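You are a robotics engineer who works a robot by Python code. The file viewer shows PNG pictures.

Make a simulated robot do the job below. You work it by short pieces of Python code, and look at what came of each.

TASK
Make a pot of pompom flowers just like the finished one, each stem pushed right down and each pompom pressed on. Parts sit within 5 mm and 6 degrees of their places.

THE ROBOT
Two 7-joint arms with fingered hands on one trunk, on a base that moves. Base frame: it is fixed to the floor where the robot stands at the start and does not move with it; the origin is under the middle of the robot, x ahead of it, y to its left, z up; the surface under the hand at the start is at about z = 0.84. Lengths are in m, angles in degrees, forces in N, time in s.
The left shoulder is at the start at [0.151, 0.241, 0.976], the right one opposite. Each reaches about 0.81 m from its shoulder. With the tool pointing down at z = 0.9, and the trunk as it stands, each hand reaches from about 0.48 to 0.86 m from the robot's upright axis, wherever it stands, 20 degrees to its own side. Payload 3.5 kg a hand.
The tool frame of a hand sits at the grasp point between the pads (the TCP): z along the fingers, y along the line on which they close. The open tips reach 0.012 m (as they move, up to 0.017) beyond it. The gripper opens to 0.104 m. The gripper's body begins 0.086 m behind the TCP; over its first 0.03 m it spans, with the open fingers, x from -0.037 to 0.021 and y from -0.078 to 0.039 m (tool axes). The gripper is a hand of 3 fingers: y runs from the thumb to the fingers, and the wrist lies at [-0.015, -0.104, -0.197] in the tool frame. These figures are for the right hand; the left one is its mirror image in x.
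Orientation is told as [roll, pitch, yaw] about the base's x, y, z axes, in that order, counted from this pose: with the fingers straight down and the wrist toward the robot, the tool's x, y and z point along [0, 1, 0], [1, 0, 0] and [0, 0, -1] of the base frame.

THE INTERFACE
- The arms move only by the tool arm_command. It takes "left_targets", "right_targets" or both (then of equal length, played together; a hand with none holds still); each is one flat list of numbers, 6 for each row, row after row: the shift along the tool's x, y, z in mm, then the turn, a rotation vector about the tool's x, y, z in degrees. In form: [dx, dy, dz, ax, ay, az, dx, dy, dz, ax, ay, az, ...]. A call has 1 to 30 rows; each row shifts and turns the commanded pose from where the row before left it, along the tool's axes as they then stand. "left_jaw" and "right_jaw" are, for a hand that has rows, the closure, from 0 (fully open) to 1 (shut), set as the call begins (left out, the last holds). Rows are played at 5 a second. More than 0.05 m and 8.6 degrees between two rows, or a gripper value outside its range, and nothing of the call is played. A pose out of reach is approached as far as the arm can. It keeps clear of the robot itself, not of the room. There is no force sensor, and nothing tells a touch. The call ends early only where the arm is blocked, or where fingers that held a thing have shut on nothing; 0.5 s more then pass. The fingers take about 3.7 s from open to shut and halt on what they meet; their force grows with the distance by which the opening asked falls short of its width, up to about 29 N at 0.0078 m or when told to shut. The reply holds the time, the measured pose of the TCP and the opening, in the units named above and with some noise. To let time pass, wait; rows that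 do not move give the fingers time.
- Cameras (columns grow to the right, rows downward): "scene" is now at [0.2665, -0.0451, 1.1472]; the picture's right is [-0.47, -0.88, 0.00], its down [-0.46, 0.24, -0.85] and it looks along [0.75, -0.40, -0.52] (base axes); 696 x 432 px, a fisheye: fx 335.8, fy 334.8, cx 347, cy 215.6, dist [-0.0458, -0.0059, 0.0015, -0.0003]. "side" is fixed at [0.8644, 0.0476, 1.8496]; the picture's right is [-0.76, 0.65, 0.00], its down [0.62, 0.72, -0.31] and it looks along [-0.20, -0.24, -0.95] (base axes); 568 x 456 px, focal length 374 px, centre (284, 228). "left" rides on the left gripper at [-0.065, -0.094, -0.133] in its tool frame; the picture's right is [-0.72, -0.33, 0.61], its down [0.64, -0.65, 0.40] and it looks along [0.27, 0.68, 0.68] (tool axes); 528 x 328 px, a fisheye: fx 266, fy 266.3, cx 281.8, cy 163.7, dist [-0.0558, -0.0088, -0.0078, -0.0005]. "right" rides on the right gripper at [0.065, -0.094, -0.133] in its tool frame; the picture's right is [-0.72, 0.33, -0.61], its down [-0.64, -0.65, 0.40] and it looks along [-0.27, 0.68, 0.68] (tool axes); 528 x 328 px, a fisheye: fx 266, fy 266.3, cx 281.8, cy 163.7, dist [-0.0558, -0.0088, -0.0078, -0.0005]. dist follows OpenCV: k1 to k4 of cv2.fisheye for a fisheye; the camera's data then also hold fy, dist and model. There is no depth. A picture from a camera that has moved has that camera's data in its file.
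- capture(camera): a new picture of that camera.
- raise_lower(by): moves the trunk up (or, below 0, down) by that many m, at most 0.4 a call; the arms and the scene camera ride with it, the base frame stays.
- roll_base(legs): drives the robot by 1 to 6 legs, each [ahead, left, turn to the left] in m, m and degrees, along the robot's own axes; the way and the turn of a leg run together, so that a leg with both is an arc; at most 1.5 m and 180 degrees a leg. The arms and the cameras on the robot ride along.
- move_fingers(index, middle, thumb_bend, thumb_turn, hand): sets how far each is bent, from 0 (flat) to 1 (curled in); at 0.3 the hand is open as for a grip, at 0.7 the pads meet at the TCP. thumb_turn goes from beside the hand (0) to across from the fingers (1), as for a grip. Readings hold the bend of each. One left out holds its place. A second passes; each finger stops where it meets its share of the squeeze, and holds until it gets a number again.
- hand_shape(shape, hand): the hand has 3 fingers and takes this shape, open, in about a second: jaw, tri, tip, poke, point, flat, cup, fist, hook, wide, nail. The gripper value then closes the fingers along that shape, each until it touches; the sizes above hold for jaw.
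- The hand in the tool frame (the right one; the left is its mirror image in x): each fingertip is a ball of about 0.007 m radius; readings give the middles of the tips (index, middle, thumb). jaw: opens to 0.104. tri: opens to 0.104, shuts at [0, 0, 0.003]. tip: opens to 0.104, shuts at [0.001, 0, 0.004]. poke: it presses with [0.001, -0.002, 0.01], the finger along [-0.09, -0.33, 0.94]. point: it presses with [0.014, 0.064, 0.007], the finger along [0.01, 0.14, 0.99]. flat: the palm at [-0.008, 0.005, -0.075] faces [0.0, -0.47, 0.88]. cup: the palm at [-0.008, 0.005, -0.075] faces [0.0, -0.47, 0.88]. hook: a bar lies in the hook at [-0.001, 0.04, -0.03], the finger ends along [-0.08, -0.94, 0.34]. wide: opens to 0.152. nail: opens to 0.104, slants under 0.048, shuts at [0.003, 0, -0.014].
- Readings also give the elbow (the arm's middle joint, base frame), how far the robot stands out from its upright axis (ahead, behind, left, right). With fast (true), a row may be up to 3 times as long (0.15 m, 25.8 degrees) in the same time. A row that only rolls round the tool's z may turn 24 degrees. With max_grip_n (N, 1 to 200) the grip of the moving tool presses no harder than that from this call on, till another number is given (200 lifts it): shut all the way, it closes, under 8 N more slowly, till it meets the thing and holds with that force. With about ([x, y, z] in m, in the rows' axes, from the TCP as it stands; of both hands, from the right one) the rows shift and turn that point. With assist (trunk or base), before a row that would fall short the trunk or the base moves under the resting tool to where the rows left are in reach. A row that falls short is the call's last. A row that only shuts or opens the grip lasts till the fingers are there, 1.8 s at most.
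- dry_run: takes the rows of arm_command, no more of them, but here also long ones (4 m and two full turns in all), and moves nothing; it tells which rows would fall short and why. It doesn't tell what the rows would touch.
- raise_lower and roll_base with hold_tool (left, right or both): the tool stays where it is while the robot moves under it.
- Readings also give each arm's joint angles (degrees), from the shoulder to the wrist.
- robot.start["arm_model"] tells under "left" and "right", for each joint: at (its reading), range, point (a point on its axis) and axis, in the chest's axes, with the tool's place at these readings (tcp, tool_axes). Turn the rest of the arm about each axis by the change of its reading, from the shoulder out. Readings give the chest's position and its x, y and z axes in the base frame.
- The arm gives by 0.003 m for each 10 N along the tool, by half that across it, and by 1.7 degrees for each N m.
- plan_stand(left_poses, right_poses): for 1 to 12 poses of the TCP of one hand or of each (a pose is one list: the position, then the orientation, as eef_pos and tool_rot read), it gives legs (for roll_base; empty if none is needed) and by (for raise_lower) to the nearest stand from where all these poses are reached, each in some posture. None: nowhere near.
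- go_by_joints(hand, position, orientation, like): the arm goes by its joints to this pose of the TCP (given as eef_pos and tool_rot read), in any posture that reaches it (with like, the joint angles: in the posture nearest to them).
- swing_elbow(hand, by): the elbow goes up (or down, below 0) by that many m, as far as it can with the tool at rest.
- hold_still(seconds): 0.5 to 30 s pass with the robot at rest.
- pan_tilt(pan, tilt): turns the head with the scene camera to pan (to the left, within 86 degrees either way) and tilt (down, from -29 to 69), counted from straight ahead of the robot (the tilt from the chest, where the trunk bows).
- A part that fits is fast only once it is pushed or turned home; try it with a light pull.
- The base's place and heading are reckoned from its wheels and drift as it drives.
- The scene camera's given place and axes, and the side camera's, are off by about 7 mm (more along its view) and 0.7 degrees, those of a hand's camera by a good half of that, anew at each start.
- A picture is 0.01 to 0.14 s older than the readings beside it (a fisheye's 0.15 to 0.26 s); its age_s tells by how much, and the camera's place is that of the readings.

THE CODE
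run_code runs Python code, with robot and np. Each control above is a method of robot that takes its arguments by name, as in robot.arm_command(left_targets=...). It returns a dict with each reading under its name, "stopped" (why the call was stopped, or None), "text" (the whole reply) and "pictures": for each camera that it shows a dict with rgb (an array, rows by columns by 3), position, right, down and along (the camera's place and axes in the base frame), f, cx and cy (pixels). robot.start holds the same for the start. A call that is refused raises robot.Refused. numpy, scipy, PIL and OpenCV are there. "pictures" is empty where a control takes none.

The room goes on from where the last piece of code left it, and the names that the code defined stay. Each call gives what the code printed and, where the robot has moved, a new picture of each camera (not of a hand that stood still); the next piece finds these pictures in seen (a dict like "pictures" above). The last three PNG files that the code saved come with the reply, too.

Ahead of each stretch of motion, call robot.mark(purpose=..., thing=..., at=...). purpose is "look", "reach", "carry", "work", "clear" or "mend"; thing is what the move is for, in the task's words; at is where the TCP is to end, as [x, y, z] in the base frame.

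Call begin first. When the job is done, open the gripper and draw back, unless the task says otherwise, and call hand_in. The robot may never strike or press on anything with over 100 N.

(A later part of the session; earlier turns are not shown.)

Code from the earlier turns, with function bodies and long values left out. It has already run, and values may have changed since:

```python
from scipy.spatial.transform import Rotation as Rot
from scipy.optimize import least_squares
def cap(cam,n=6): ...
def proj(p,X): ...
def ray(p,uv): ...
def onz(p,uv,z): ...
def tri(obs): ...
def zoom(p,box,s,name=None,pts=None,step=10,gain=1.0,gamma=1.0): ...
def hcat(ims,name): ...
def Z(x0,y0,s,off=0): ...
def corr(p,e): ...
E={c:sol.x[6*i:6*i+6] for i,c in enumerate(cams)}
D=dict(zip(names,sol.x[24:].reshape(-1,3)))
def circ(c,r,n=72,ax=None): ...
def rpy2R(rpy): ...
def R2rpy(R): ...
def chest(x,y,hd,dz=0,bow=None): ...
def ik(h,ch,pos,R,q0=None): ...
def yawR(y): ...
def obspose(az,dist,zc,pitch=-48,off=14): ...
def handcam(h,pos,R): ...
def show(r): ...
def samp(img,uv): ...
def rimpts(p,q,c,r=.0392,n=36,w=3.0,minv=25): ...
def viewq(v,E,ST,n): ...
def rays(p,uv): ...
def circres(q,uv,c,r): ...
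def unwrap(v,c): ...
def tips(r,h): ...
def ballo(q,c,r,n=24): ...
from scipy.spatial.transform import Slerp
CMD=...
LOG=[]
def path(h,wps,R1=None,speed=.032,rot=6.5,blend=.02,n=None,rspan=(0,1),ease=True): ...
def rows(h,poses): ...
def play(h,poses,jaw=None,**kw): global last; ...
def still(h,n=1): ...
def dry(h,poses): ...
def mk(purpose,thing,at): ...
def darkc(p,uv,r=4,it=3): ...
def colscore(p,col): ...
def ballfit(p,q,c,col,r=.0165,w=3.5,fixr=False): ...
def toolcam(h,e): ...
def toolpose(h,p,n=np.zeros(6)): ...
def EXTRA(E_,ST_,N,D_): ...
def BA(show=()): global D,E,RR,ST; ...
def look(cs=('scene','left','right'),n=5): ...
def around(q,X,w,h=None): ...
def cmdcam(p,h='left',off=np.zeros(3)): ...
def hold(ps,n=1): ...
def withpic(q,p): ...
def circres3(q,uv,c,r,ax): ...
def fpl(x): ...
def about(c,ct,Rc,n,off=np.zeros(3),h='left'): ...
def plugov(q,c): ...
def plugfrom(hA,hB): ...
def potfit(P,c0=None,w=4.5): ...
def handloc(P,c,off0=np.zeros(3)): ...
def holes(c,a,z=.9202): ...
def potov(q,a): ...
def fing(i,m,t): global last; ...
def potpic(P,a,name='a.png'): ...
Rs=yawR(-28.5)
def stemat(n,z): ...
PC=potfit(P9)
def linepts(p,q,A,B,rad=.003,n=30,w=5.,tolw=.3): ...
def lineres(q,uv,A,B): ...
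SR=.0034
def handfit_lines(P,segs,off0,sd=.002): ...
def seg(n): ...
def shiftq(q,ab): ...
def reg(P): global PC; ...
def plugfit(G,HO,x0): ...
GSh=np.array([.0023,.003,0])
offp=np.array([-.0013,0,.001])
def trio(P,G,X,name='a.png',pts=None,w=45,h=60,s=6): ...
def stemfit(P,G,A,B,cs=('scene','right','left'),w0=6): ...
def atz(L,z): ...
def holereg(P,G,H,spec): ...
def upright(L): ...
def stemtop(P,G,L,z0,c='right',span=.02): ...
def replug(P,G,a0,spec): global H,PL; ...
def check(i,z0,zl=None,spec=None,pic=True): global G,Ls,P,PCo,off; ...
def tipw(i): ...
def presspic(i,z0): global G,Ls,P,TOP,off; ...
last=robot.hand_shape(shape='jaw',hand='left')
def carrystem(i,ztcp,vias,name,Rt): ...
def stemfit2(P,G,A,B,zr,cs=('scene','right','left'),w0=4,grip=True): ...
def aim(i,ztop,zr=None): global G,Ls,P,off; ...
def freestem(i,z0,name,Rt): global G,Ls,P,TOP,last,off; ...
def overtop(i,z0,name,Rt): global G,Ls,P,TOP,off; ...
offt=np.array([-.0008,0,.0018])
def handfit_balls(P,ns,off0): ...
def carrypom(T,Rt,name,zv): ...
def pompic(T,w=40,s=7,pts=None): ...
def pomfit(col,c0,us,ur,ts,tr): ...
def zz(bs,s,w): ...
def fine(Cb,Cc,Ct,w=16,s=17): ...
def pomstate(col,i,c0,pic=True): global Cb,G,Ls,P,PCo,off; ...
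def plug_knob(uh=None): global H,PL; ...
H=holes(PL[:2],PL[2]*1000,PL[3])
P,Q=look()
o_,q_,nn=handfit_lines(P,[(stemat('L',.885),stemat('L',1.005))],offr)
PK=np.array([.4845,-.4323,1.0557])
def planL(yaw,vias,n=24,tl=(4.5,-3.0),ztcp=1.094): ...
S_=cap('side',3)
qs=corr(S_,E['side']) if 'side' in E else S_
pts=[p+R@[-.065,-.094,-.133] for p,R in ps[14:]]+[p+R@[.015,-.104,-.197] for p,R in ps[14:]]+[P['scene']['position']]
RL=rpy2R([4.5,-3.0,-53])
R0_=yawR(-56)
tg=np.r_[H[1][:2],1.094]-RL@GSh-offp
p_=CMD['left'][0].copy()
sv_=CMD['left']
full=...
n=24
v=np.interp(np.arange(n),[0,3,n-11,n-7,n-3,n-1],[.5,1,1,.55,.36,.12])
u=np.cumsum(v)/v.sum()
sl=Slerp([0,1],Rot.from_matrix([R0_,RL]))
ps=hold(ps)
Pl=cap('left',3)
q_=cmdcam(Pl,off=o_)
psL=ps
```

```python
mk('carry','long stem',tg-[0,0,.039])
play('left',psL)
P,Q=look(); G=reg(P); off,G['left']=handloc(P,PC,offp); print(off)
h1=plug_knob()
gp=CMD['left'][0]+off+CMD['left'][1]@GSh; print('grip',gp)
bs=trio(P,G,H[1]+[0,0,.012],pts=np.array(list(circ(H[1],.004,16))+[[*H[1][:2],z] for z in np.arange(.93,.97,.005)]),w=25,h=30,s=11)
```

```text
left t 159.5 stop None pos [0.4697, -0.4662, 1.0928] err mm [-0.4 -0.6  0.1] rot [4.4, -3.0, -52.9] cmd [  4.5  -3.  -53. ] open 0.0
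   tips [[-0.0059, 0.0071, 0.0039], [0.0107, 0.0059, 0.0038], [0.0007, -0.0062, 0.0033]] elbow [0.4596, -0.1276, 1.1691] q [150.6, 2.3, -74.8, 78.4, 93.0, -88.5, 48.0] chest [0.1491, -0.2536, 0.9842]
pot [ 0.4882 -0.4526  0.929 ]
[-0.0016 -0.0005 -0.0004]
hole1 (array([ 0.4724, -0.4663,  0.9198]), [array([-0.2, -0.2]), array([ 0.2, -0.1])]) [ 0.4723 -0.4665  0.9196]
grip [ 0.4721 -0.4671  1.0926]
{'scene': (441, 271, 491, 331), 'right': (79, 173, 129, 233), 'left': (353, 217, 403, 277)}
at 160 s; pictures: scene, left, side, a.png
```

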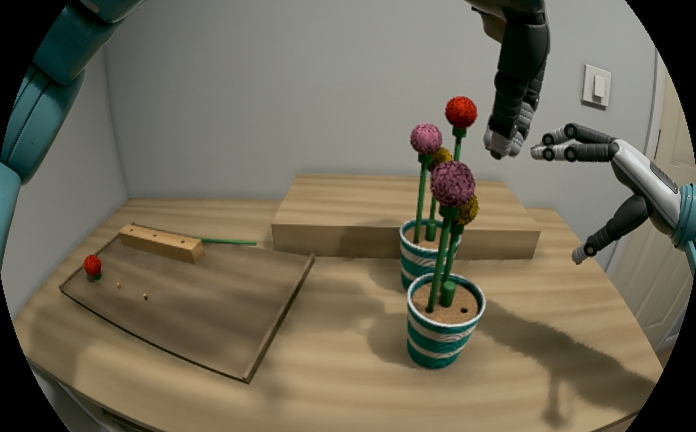

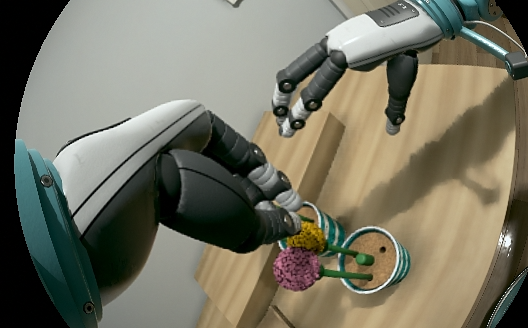

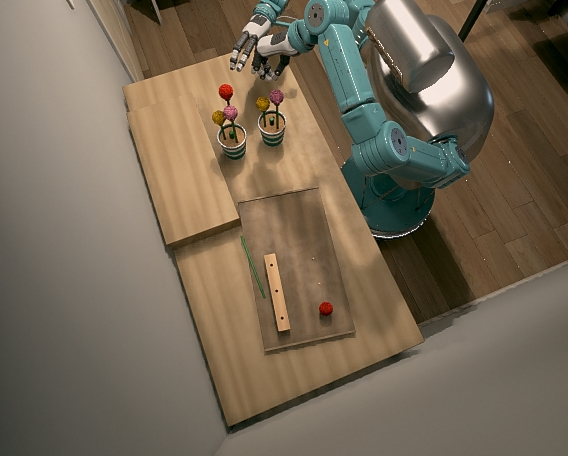

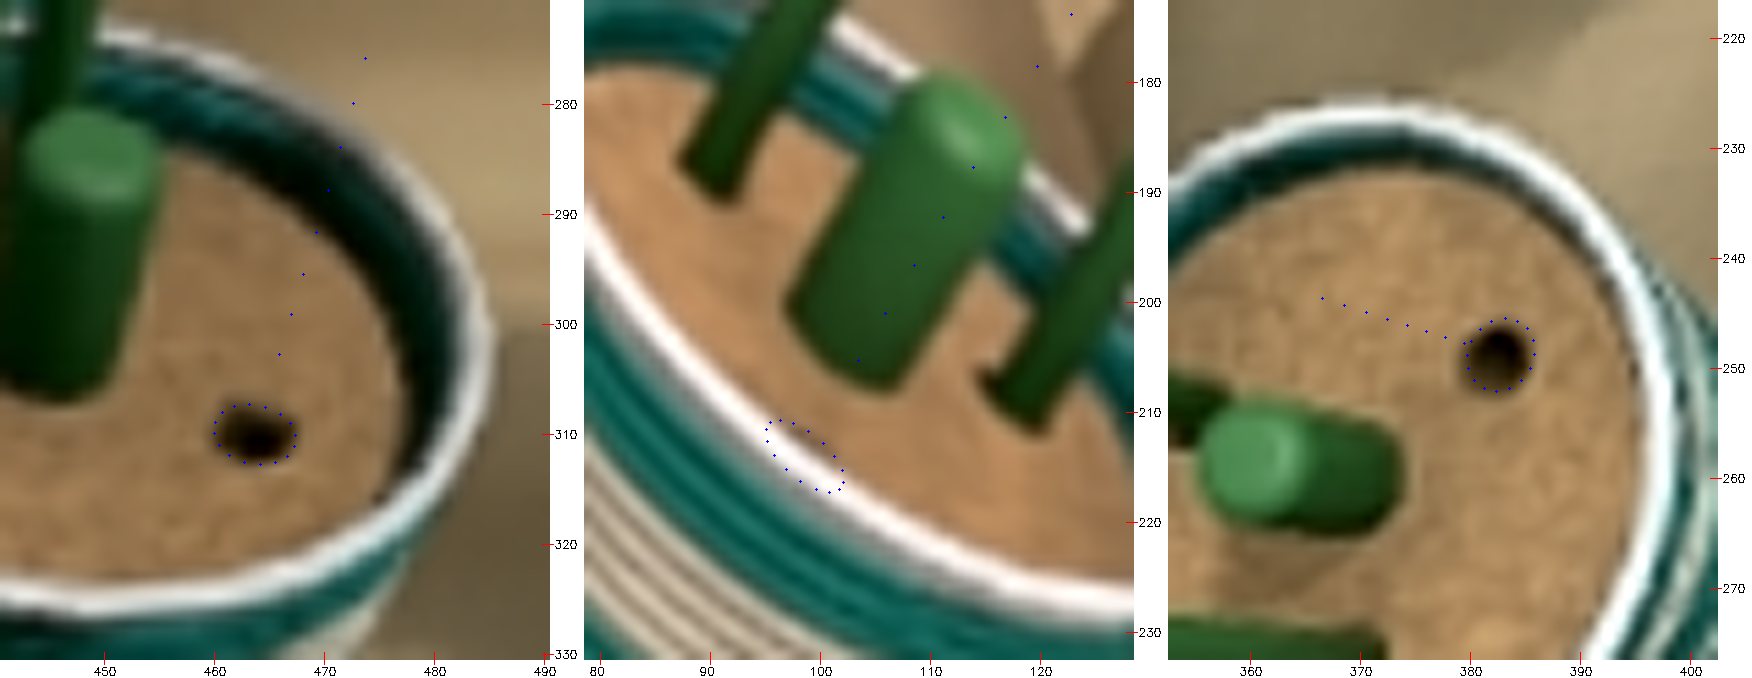

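```python
S_=cap('side',7); qs=corr(S_,E['side'])
zoom(S_,(205,205,335,345),7,'a.png')
zoom(P['scene'],(105,205,325,290),8,'b.png');
print(E.keys())
```

```text
dict_keys(['scene', 'side', 'left', 'right'])
at 160 s; pictures: a.png, b.png
```

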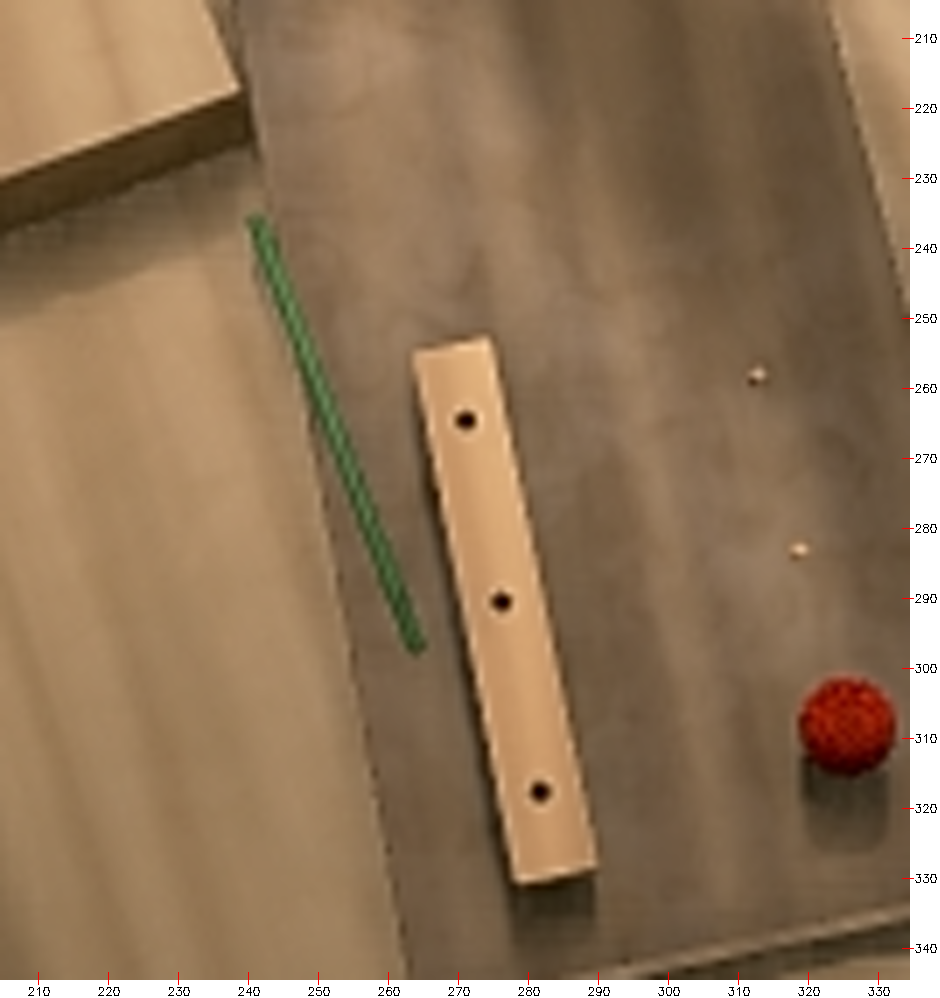

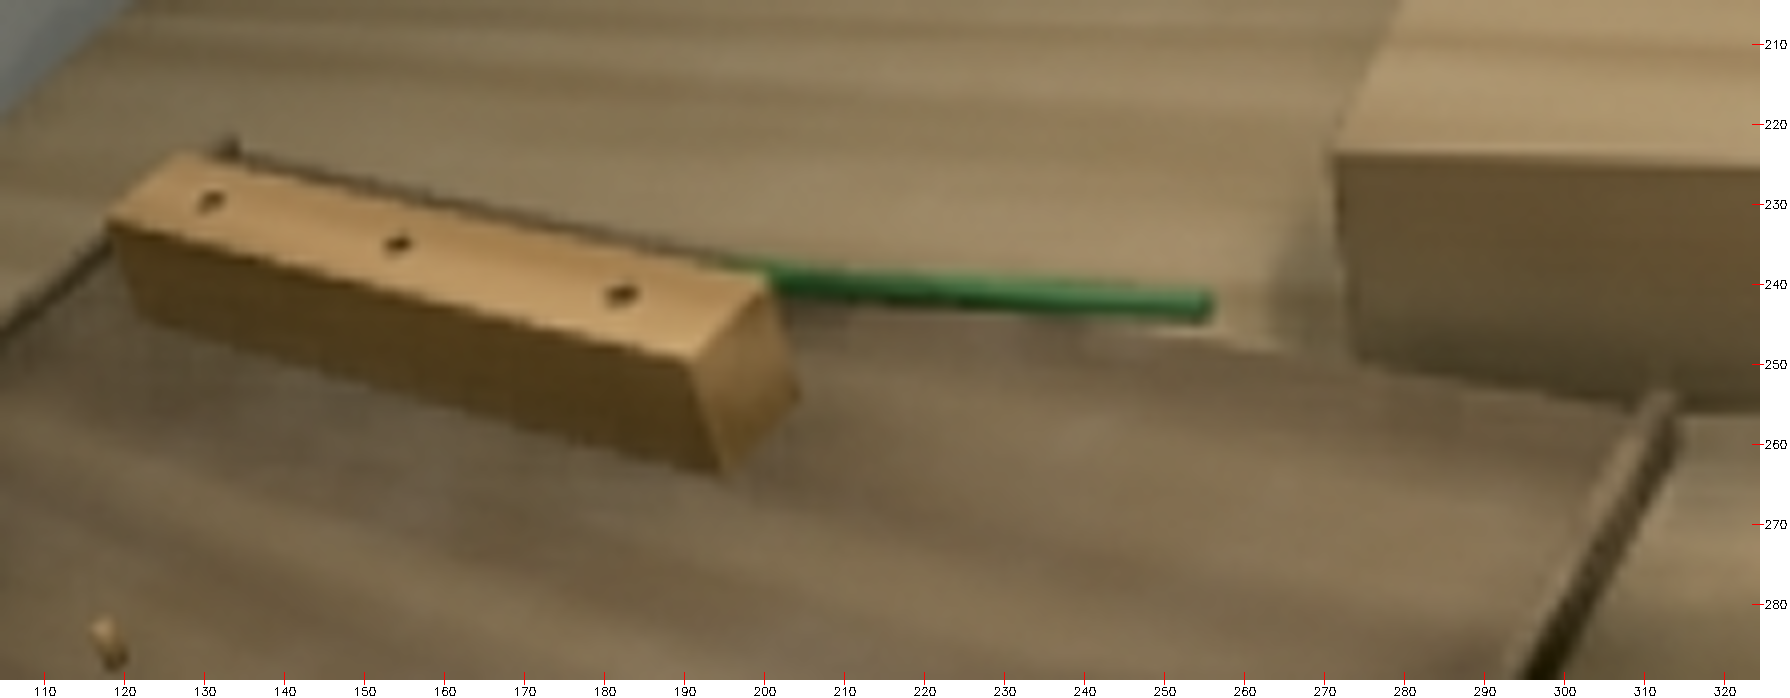

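```python
for k,(h,p,R,r) in enumerate(LOG):
    if h=='left' and r['left_opening']<.002: print(k,r['clock'],np.round(p,4),r['left_fingertips'],r['left_bend'])
zs_=Z(205,205,7); zc_=Z(105,205,8)
A_=tri([(qs,zs_(255,216)),(G['scene'],zc_(1208,306))]); print('A',A_)
for z in (.845,.85,.855): 
    B_=onz(qs,np.array(zs_(417,652)),z); print('B',B_,np.linalg.norm(B_-A_[0]))
for nm,a,b in [('Sb',(466,420),(622,294)),('Lb',(501,601),(398,244)),('Mb',(540,791),(210,201)),('rack',(414,353),(772,276)),('rack',(492,338),(692,359)),('box',(241,89),(1330,153))]:
    print(nm,tri([(qs,zs_(*a)),(G['scene'],zc_(*b))]),D.get(nm))
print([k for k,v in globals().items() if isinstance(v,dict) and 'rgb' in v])
```

```text
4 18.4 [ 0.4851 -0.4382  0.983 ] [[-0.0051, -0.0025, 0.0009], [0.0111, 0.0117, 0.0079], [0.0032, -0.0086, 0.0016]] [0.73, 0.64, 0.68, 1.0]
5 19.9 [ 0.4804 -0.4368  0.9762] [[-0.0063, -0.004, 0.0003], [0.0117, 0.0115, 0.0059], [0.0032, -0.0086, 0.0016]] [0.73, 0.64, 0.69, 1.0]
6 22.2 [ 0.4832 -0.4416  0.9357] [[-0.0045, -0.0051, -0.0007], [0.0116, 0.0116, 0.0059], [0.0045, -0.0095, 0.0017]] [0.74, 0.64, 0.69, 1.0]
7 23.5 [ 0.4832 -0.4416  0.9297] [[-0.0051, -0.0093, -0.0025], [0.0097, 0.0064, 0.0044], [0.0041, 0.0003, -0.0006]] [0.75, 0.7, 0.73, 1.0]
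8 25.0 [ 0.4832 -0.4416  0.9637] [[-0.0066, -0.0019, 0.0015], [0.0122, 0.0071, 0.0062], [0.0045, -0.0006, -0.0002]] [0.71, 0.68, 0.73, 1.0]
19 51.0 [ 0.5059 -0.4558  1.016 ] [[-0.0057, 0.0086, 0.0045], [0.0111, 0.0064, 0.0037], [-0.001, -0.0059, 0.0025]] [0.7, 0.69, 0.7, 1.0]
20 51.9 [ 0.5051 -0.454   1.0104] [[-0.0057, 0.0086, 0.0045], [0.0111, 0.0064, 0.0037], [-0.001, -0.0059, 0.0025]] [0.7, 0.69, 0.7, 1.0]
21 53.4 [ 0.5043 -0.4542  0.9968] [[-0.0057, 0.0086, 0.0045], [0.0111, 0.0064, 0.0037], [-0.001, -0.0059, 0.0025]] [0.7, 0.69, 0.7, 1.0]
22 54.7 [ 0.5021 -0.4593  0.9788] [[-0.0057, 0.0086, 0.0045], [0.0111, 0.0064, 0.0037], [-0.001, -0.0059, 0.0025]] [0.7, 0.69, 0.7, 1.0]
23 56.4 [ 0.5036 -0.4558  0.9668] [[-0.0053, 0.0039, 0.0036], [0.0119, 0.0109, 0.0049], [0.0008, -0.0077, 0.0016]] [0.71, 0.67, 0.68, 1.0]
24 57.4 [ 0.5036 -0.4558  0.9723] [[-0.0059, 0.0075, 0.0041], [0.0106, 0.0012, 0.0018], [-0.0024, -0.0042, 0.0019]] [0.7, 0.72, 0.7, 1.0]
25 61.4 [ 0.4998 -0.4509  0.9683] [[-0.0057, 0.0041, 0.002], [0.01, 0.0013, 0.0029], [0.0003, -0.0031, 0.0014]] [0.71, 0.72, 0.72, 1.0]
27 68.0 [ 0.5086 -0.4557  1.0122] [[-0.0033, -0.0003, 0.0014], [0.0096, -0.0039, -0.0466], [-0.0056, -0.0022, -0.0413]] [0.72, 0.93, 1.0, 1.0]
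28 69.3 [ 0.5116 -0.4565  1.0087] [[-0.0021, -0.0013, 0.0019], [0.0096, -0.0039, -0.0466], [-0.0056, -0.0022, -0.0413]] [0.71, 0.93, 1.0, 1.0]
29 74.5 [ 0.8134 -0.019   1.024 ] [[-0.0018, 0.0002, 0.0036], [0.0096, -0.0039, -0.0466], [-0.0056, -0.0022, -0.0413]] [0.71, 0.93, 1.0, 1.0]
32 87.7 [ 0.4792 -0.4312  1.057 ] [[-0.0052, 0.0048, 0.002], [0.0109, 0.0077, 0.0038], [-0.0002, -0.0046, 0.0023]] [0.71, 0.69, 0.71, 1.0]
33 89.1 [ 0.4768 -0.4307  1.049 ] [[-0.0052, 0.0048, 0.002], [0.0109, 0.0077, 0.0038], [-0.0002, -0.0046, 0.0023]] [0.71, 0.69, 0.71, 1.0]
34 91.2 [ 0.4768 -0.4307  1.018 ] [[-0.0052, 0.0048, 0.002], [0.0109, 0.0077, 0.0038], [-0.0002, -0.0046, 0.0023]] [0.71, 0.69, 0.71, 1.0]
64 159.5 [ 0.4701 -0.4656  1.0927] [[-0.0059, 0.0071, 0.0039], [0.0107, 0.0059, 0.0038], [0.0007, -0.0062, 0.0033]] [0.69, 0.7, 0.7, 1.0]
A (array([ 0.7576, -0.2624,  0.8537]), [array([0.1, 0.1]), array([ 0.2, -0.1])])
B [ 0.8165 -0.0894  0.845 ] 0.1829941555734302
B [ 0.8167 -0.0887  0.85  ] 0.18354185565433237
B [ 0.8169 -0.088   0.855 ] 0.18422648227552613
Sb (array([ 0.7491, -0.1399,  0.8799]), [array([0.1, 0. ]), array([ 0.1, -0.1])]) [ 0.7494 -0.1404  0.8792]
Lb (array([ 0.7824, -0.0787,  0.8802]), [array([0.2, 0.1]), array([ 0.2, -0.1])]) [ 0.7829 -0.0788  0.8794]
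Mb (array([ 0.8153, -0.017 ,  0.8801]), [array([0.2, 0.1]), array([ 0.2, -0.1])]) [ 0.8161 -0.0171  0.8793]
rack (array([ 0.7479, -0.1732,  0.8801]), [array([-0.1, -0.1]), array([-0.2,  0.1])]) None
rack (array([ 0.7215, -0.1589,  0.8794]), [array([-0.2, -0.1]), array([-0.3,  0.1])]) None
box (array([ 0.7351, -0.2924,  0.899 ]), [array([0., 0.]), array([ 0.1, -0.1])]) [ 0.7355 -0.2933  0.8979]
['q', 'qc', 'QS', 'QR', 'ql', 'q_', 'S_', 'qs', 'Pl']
at 160 s; pictures: none, as the robot has not moved
```

```python
SA=np.array([.7580,-.2629,.8526]); SB=np.array([.8171,-.0888,.8526]); ua=(SB-SA)/np.linalg.norm(SB-SA); hd=np.degrees(np.arctan2(ua[1],ua[0])); print('heading',hd)
e1,e2=[onz(qs,np.array(zs_(*u)),.849) for u in ((268,195),(398,925))]; print('edge',e1,e2)
nrm=np.array([ua[1],-ua[0],0])
for e in (e1,e2): print('edge along/out',(e-SA)@ua,(e-SA)@nrm)
print('wall',[onz(qs,np.array(u,float),.84) for u in ((228,426),(424,343))])
RP=yawR(hd-90)@Rot.from_euler('x',12,degrees=True).as_matrix(); print(R2rpy(RP))
gpP=SA+ua*.021
tgP=gpP-RP@np.array([0,-.0005,.0042])-offt
p_=CMD['left'][0].copy()
ps=hold(path('left',[p_+[0,0,.045],[.55,-.32,1.13],tgP+[-.015,0,.12],tgP+[0,0,.04]],RP,blend=.016,speed=.036,rspan=(.15,.9)))
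print(len(ps),robot.dry_run(left_targets=rows('left',ps))['text'])
def shakeR(psi):
    z=np.array([np.cos(np.radians(psi)),np.sin(np.radians(psi)),0]); x=np.array([0,0,-1.]); return np.column_stack([x,np.cross(z,x),z])
RH=shakeR(-95); tH=np.r_[D['Sb'][:2],1.05]
sl=Slerp([0,1],Rot.from_matrix([RP,RH]))
key=[ps[8],ps[-1],(tgP,RP),(tgP+[0,0,.07],RP),((tgP+tH)/2+[0,0,.08],sl(.5).as_matrix()),(tH+[0,0,.02],RH),(tH-[0,0,.04],RH),(tH-[0,0,.04],Rs)]
print(robot.dry_run(left_targets=rows('left',key))['text'])
for p,R in key: print(np.round(p+R@[.015,-.104,-.197],3))
zoom(Pl,(250,40,528,328),4,'a.png');
```

```text
heading 71.24970091379753
edge [ 0.7478 -0.2679  0.849 ] [ 0.8846 -0.0163  0.849 ]
edge along/out -0.008042856592963266 -0.008070874785057337
edge along/out 0.27424258550338143 0.04065279508037061
wall [array([1.0771, 0.0923, 0.84  ]), array([0.5739, 0.2651, 0.84  ])]
[  0.      12.     -18.7503]
22 every row is in reach
left fingertips at the last pose, as now bent (base frame): [[0.77, -0.251, 0.89], [0.775, -0.234, 0.89], [0.761, -0.24, 0.894]]
every row is in reach
left fingertips at the last pose, as now bent (base frame): [[0.752, -0.149, 1.007], [0.759, -0.134, 1.007], [0.744, -0.137, 1.008]]
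[ 0.493 -0.246  1.321]
[ 0.714 -0.21   1.109]
[ 0.714 -0.21   1.069]
[ 0.714 -0.21   1.139]
[ 0.701 -0.023  1.167]
[0.663 0.065 1.055]
[0.663 0.065 0.995]
[ 0.665 -0.078  1.207]
at 160 s; pictures: scene, side, a.png
```

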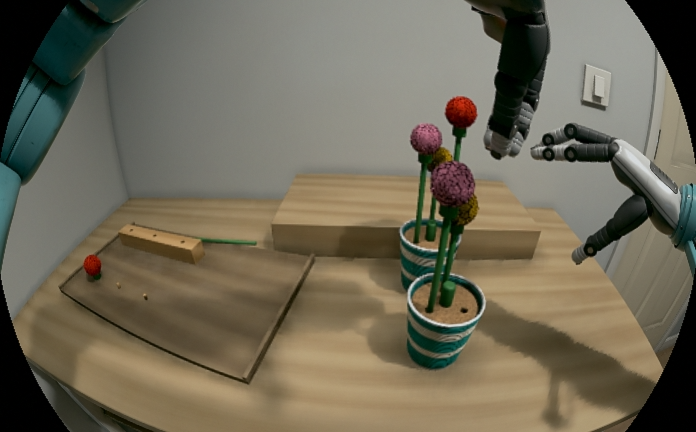

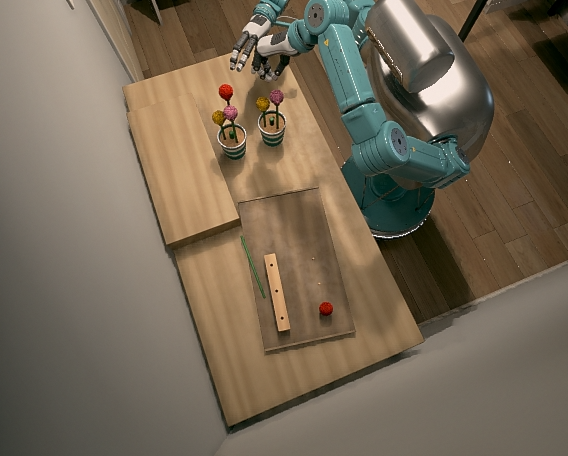

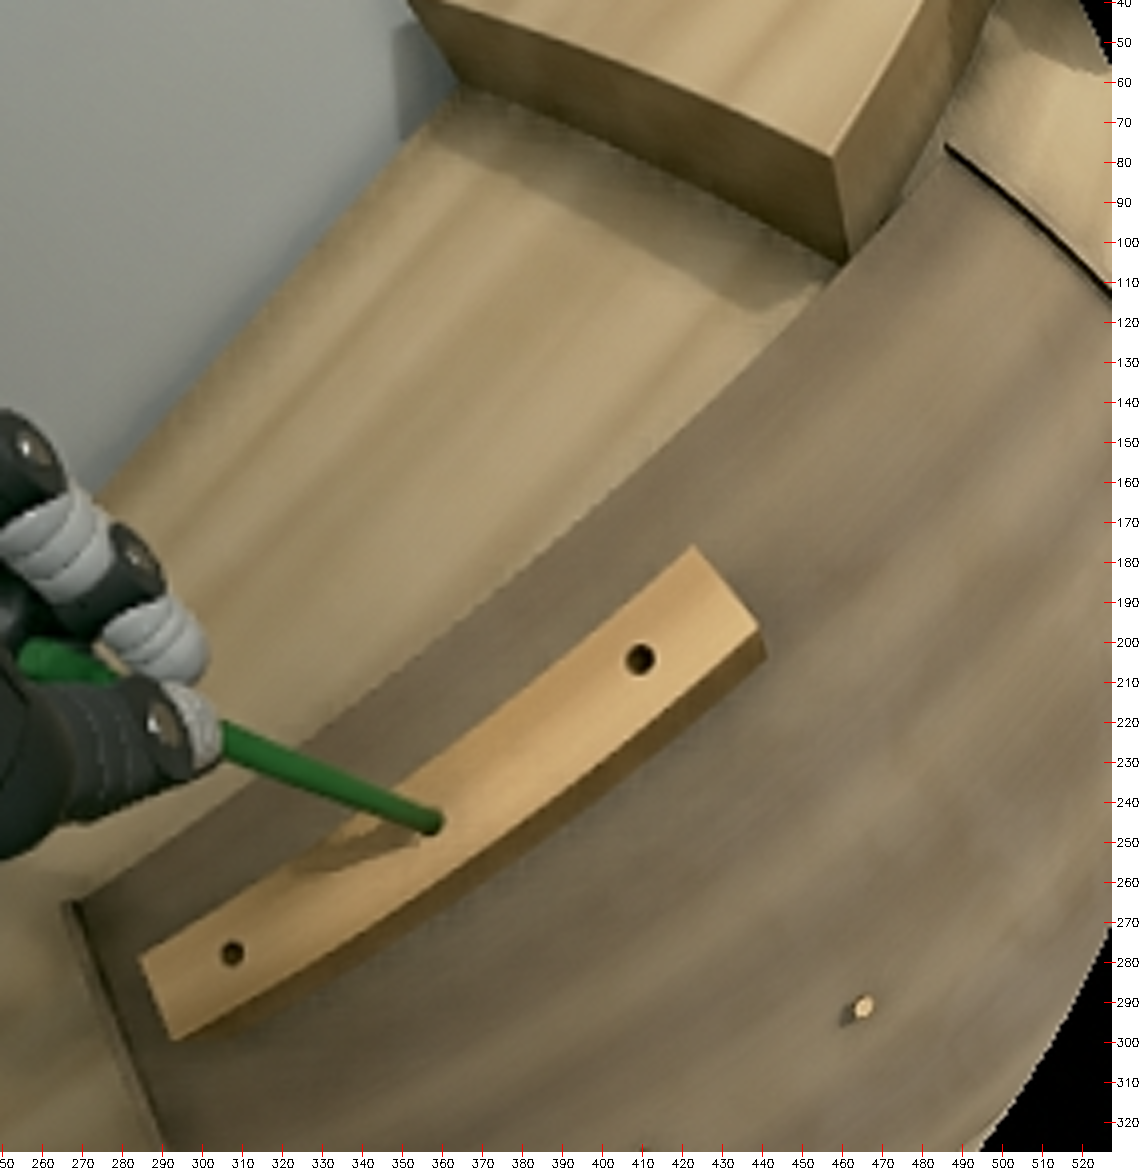

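```python
mk('mend','long stem',tgP)
play('left',ps,jaw=.78)
P,Q=look(); G=reg(P); S_=cap('side',5); qs=corr(S_,E['side'])
q_=cmdcam(P['left'],off=offt)
pts=np.array([SA+ua*s for s in np.arange(0,.185,.01)]+[D['Mb'],D['Sb'],D['Lb'],D['rk1'],D['rk2'],D['box'],D['red']]+list(np.linspace(e1,e2,20)))
zoom(P['left'],(150,100,528,328),5,'a.png',pts=proj(q_,pts));
```

```text
left t 164.2 stop None pos [0.7661, -0.2444, 0.8958] err mm [-0.7 -0.9  1. ] rot [-0.1, 11.9, -18.8] cmd [ -0.   12.  -18.8] open 0.0224
   tips [[-0.0064, 0.0189, 0.0045], [0.0122, 0.0179, 0.0043], [-0.0001, -0.0193, 0.0028]] elbow [0.5415, -0.0019, 1.0439] q [125.4, 31.1, -87.7, 66.7, 82.2, -83.1, 36.8] chest [0.1477, -0.2539, 0.9837]
pot [ 0.4882 -0.4525  0.9291]
at 164 s; pictures: scene, left, side, a.png
```

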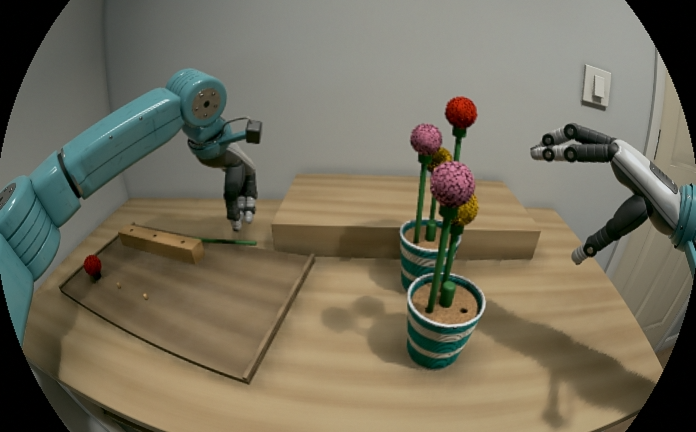

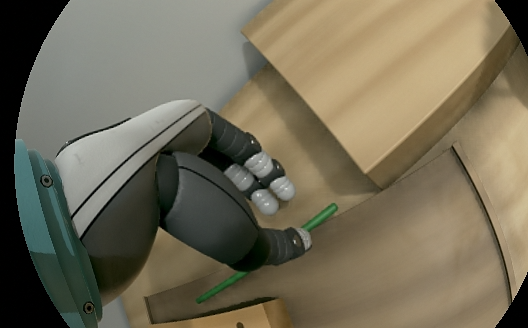

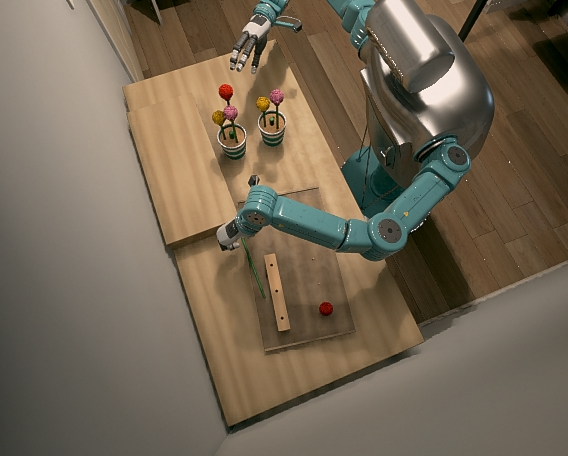

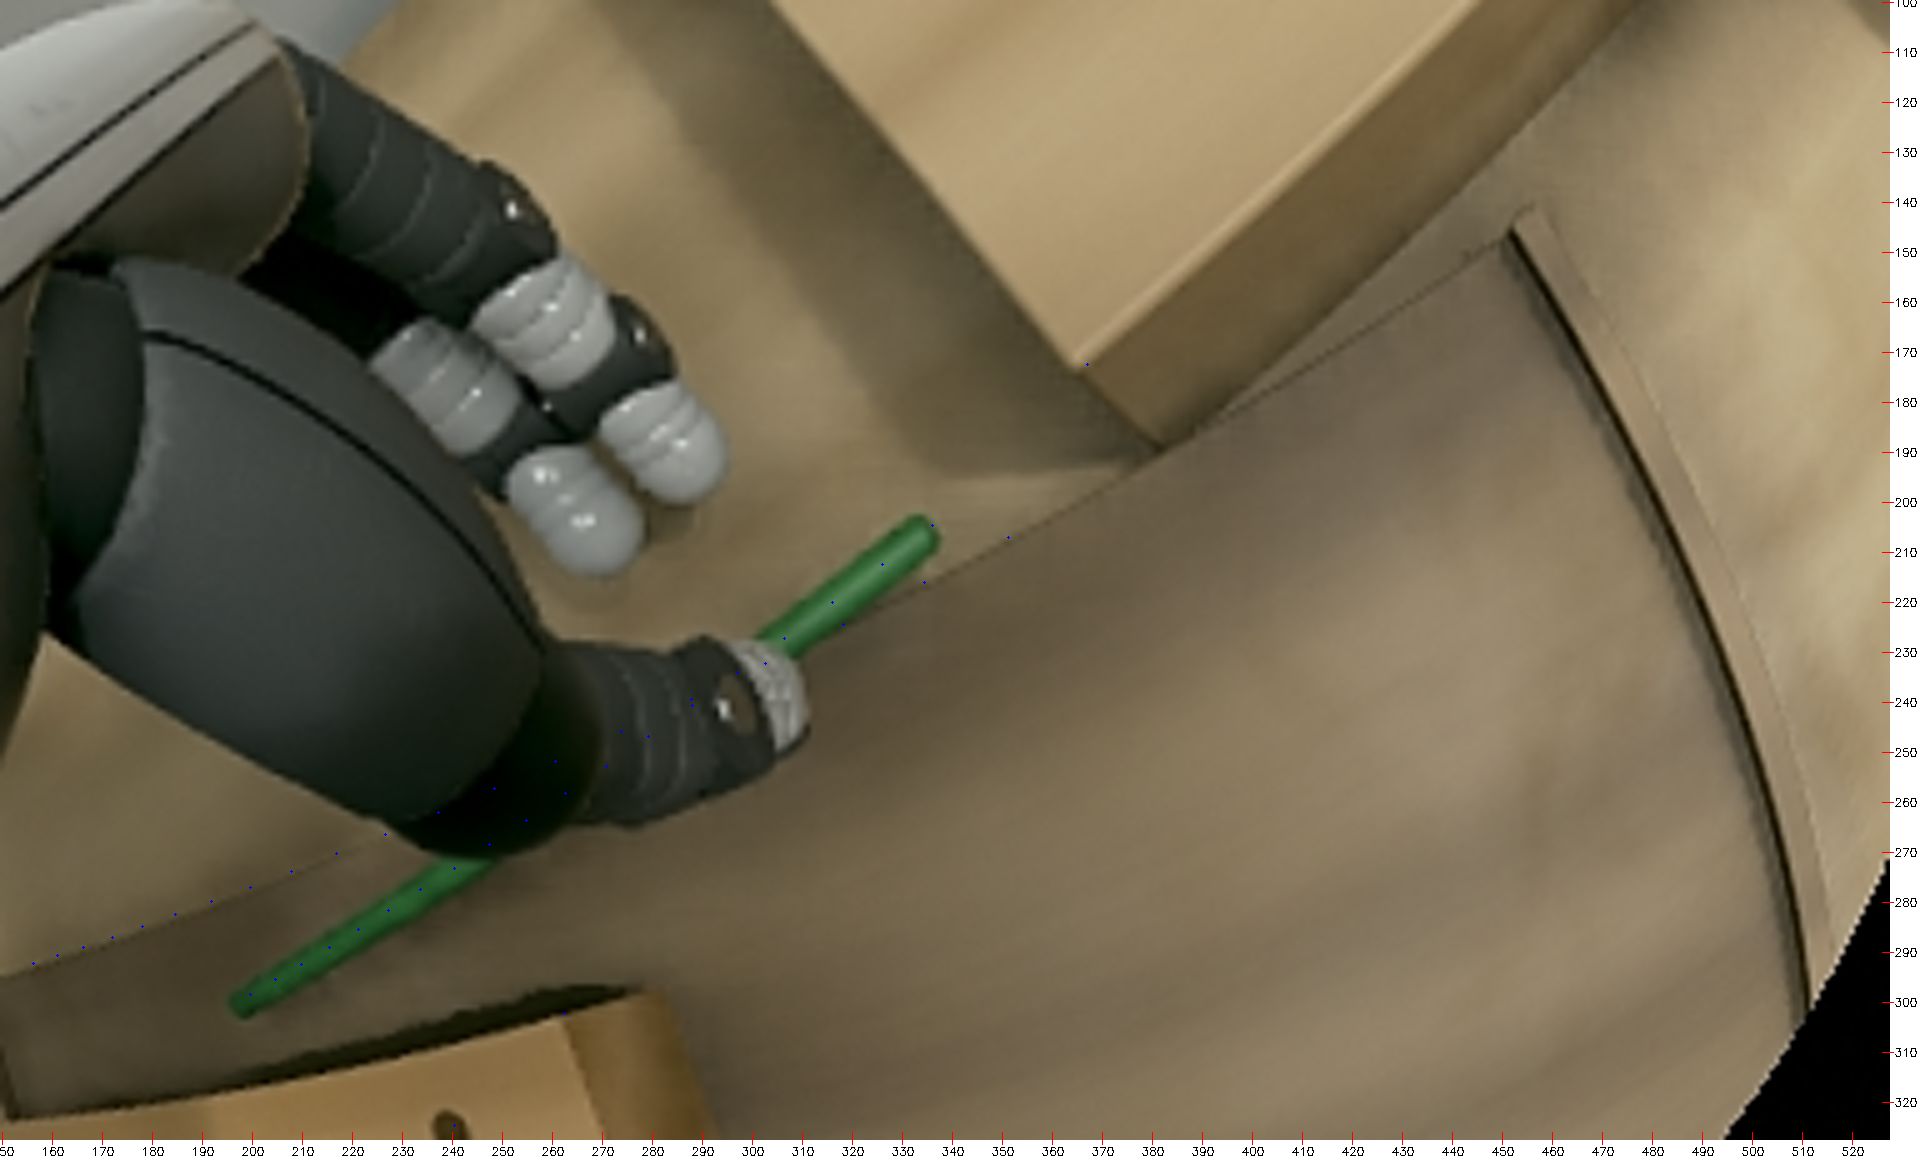

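```python
zl_=Z(150,100,5)
o_=least_squares(lambda o:np.r_[proj(cmdcam(P['left'],off=o),D['Sb'])[0]-zl_(451,1127),proj(cmdcam(P['left'],off=o),D['rk2'])[0]-zl_(562,1017),(proj(cmdcam(P['left'],off=o),D['box'])[0]-zl_(1078,364))*.5,(o-offt)/.001],offt,x_scale=.001).x; print(o_)
q_=cmdcam(P['left'],off=o_)
ob=[(q_,linepts(P['left'],q_,SA+ua*.003,SB-ua*.003,SR,n=90,w=3)),(G['scene'],linepts(P['scene'],G['scene'],SA+ua*.003,SA+ua*.1,SR,n=40,w=3,tolw=.4)),(qs,linepts(S_,qs,SA+ua*.01,SB-ua*.003,SR,n=50,w=3,tolw=.6))]
def f(x): return np.concatenate([lineres(q,uv,SA+nrm*x[0]+[0,0,x[2]],SB+nrm*x[1]+[0,0,x[2]]) for q,uv in ob])
s=least_squares(f,np.zeros(3),x_scale=.001,loss='soft_l1',f_scale=.3); print(s.x,[len(o[1]) for o in ob],np.std(s.fun),'width',np.median(ob[0][1][:12,2]))
SA2=SA+nrm*s.x[0]+[0,0,s.x[2]]; SB2=SB+nrm*s.x[1]+[0,0,s.x[2]]
print('end A',(onz(q_,np.array(zl_(928,527)),SA2[2])-SA2)@ua,'end B',(onz(q_,np.array(zl_(237,1005)),SA2[2])-SA2)@ua)
# table height from the foot of the riser's front face
b1=onz(q_,np.array(zl_(1085,366)),.898); b2=onz(q_,np.array(zl_(1470,8)),.898); nb=np.cross(b2-b1,[0,0,1]); nb/=np.linalg.norm(nb)
for u in ((1300,332),(1600,42)):
    d=ray(q_,np.array(zl_(*u))); t=((b1-q_['position'])@nb)/(d@nb); print('foot',q_['position']+t*d)
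zoom(P['scene'],(190,185,330,275),12,'a.png',pts=proj(G['scene'],np.array([SA2+ua*s for s in np.arange(0,.1,.01)]+[CMD['left'][0]+o_+RP@np.array(t) for t in last['left_fingertips']]+[[*(b1+(b2-b1)*k)[:2],z] for z in (.84,.898) for k in (0,.5,1)])));
```

```text
[-0.0009 -0.0004  0.0015]
[-0.0004 -0.0011  0.0004] [42, 40, 21] 0.230244327141545 width 7.392518491314692
end A 9.801394859257858e-05 end B 0.1847731261971477
foot [ 0.7271 -0.3187  0.8441]
foot [ 0.704  -0.3892  0.8392]
at 164 s; pictures: a.png
```

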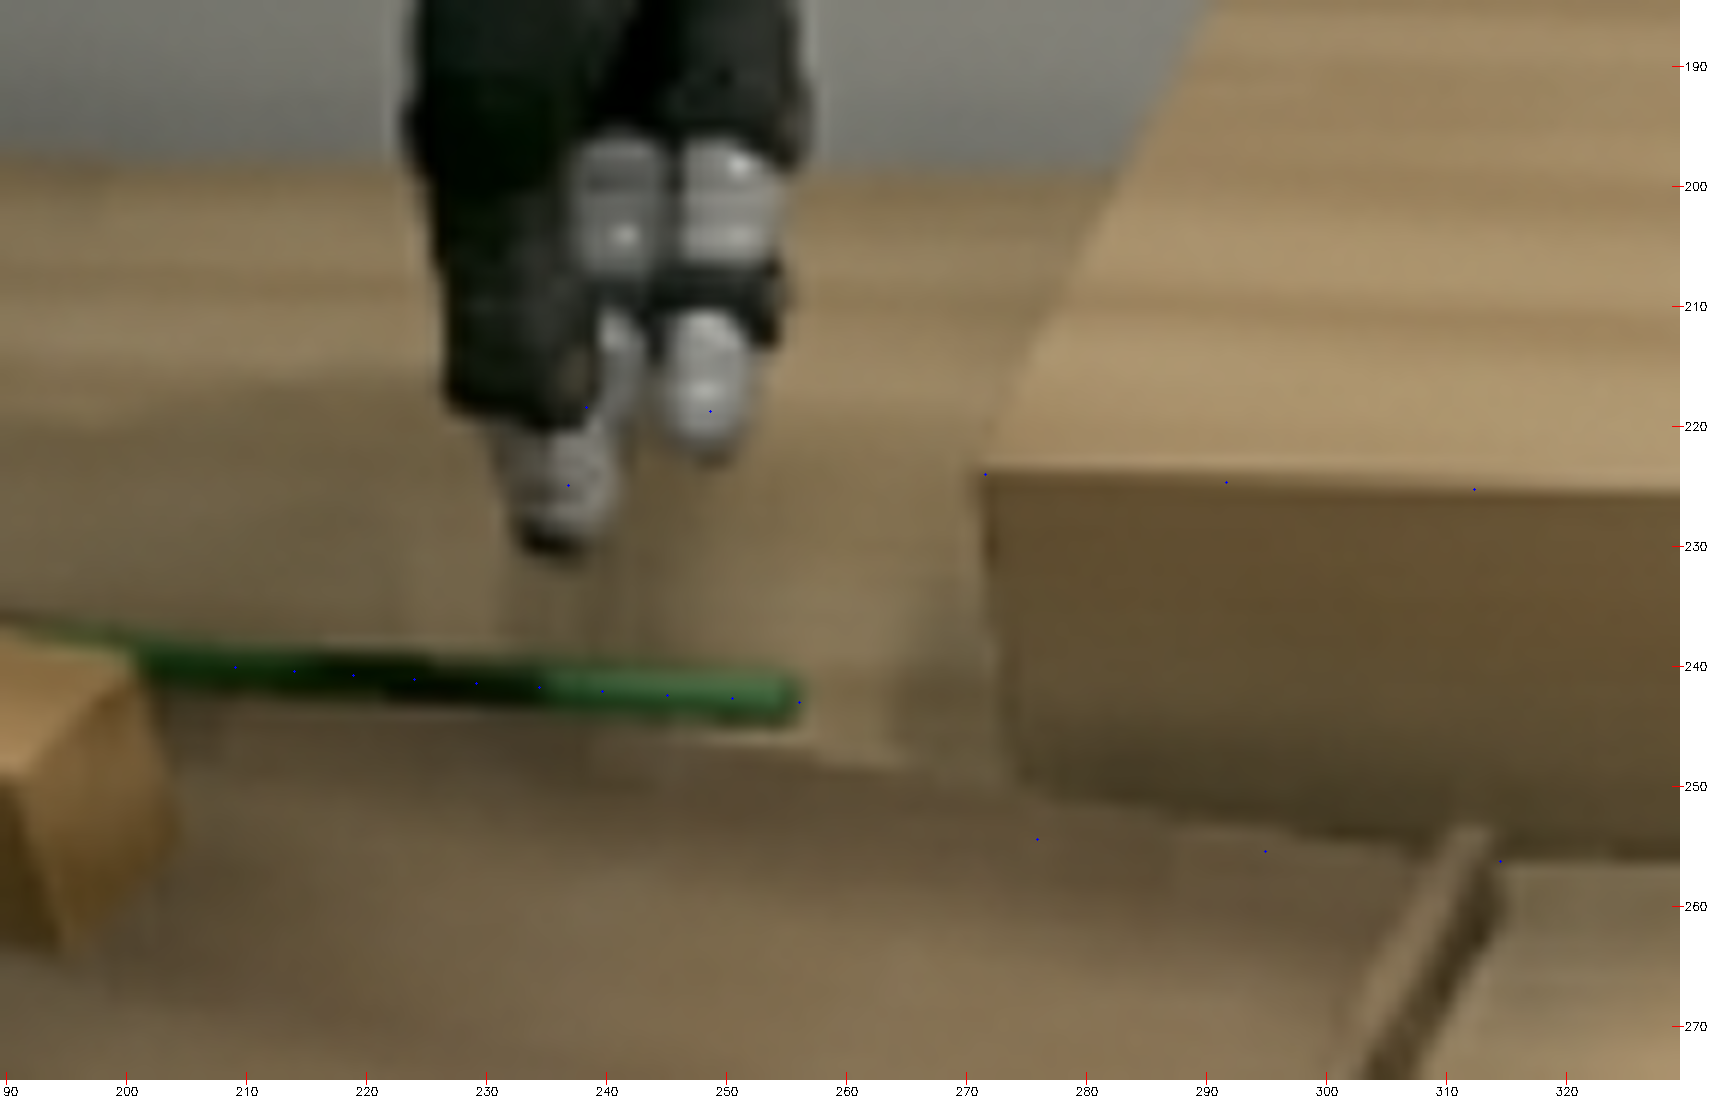

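```python
ua=(SB2-SA2)/np.linalg.norm(SB2-SA2); hd=np.degrees(np.arctan2(ua[1],ua[0]))
RP=yawR(hd-90)@Rot.from_euler('x',17,degrees=True).as_matrix()
gpP=SA2+ua*.021; o_=np.array([-.0009,-.0002,.0018])
tgP=gpP-RP@np.array([0,-.0005,.0040])-o_
mk('mend','long stem',tgP)
play('left',hold(path('left',[tgP-RP[:,2]*.016,tgP],RP,n=6,blend=.005,rspan=(0,.6))),jaw=.84)
P,Q=look(); G=reg(P)
uv=linepts(P['left'],cmdcam(P['left'],off=o_),SA2+ua*.002,SB2-ua*.003,SR,n=120,w=4)
o2=least_squares(lambda o:np.r_[lineres(cmdcam(P['left'],off=o),uv,SA2,SB2),(o-o_)/.001],o_,x_scale=.001,loss='soft_l1',f_scale=.3).x; print(o2,len(uv),'stem in tool',RP.T@(gpP-CMD['left'][0]-o2))
q_=cmdcam(P['left'],off=o2); pts=np.array([SA2+ua*s for s in np.arange(0,.185,.01)]+[CMD['left'][0]+o2+RP@np.array(t) for t in last['left_fingertips']]); print(pts[-3:])
hcat([zoom(P['left'],(230,150,350,270),7,pts=proj(q_,pts)),zoom(P['scene'],(210,205,280,275),12,pts=proj(G['scene'],pts))],'a.png');
```

```text
left t 165.8 stop None pos [0.7668, -0.2419, 0.8567] err mm [0.1 1.3 1.8] rot [-0.1, 16.6, -18.5] cmd [  0.   17.  -18.5] open 0.0179
   tips [[-0.0062, 0.0157, 0.004], [0.0119, 0.0164, 0.0042], [0.0004, -0.0168, 0.003]] elbow [0.5473, -0.0099, 1.0235] q [121.4, 29.3, -87.8, 62.7, 82.9, -83.4, 34.8] chest [0.1477, -0.2538, 0.9838]
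pot [ 0.4882 -0.4526  0.9291]
[-0.0001 -0.0003  0.0019] 58 stem in tool [-0.0002 -0.0012  0.0043]
[[ 0.7778 -0.2538  0.8483]
 [ 0.7841 -0.2368  0.8479]
 [ 0.7507 -0.2377  0.8588]]
at 166 s; pictures: scene, left, side, a.png
```

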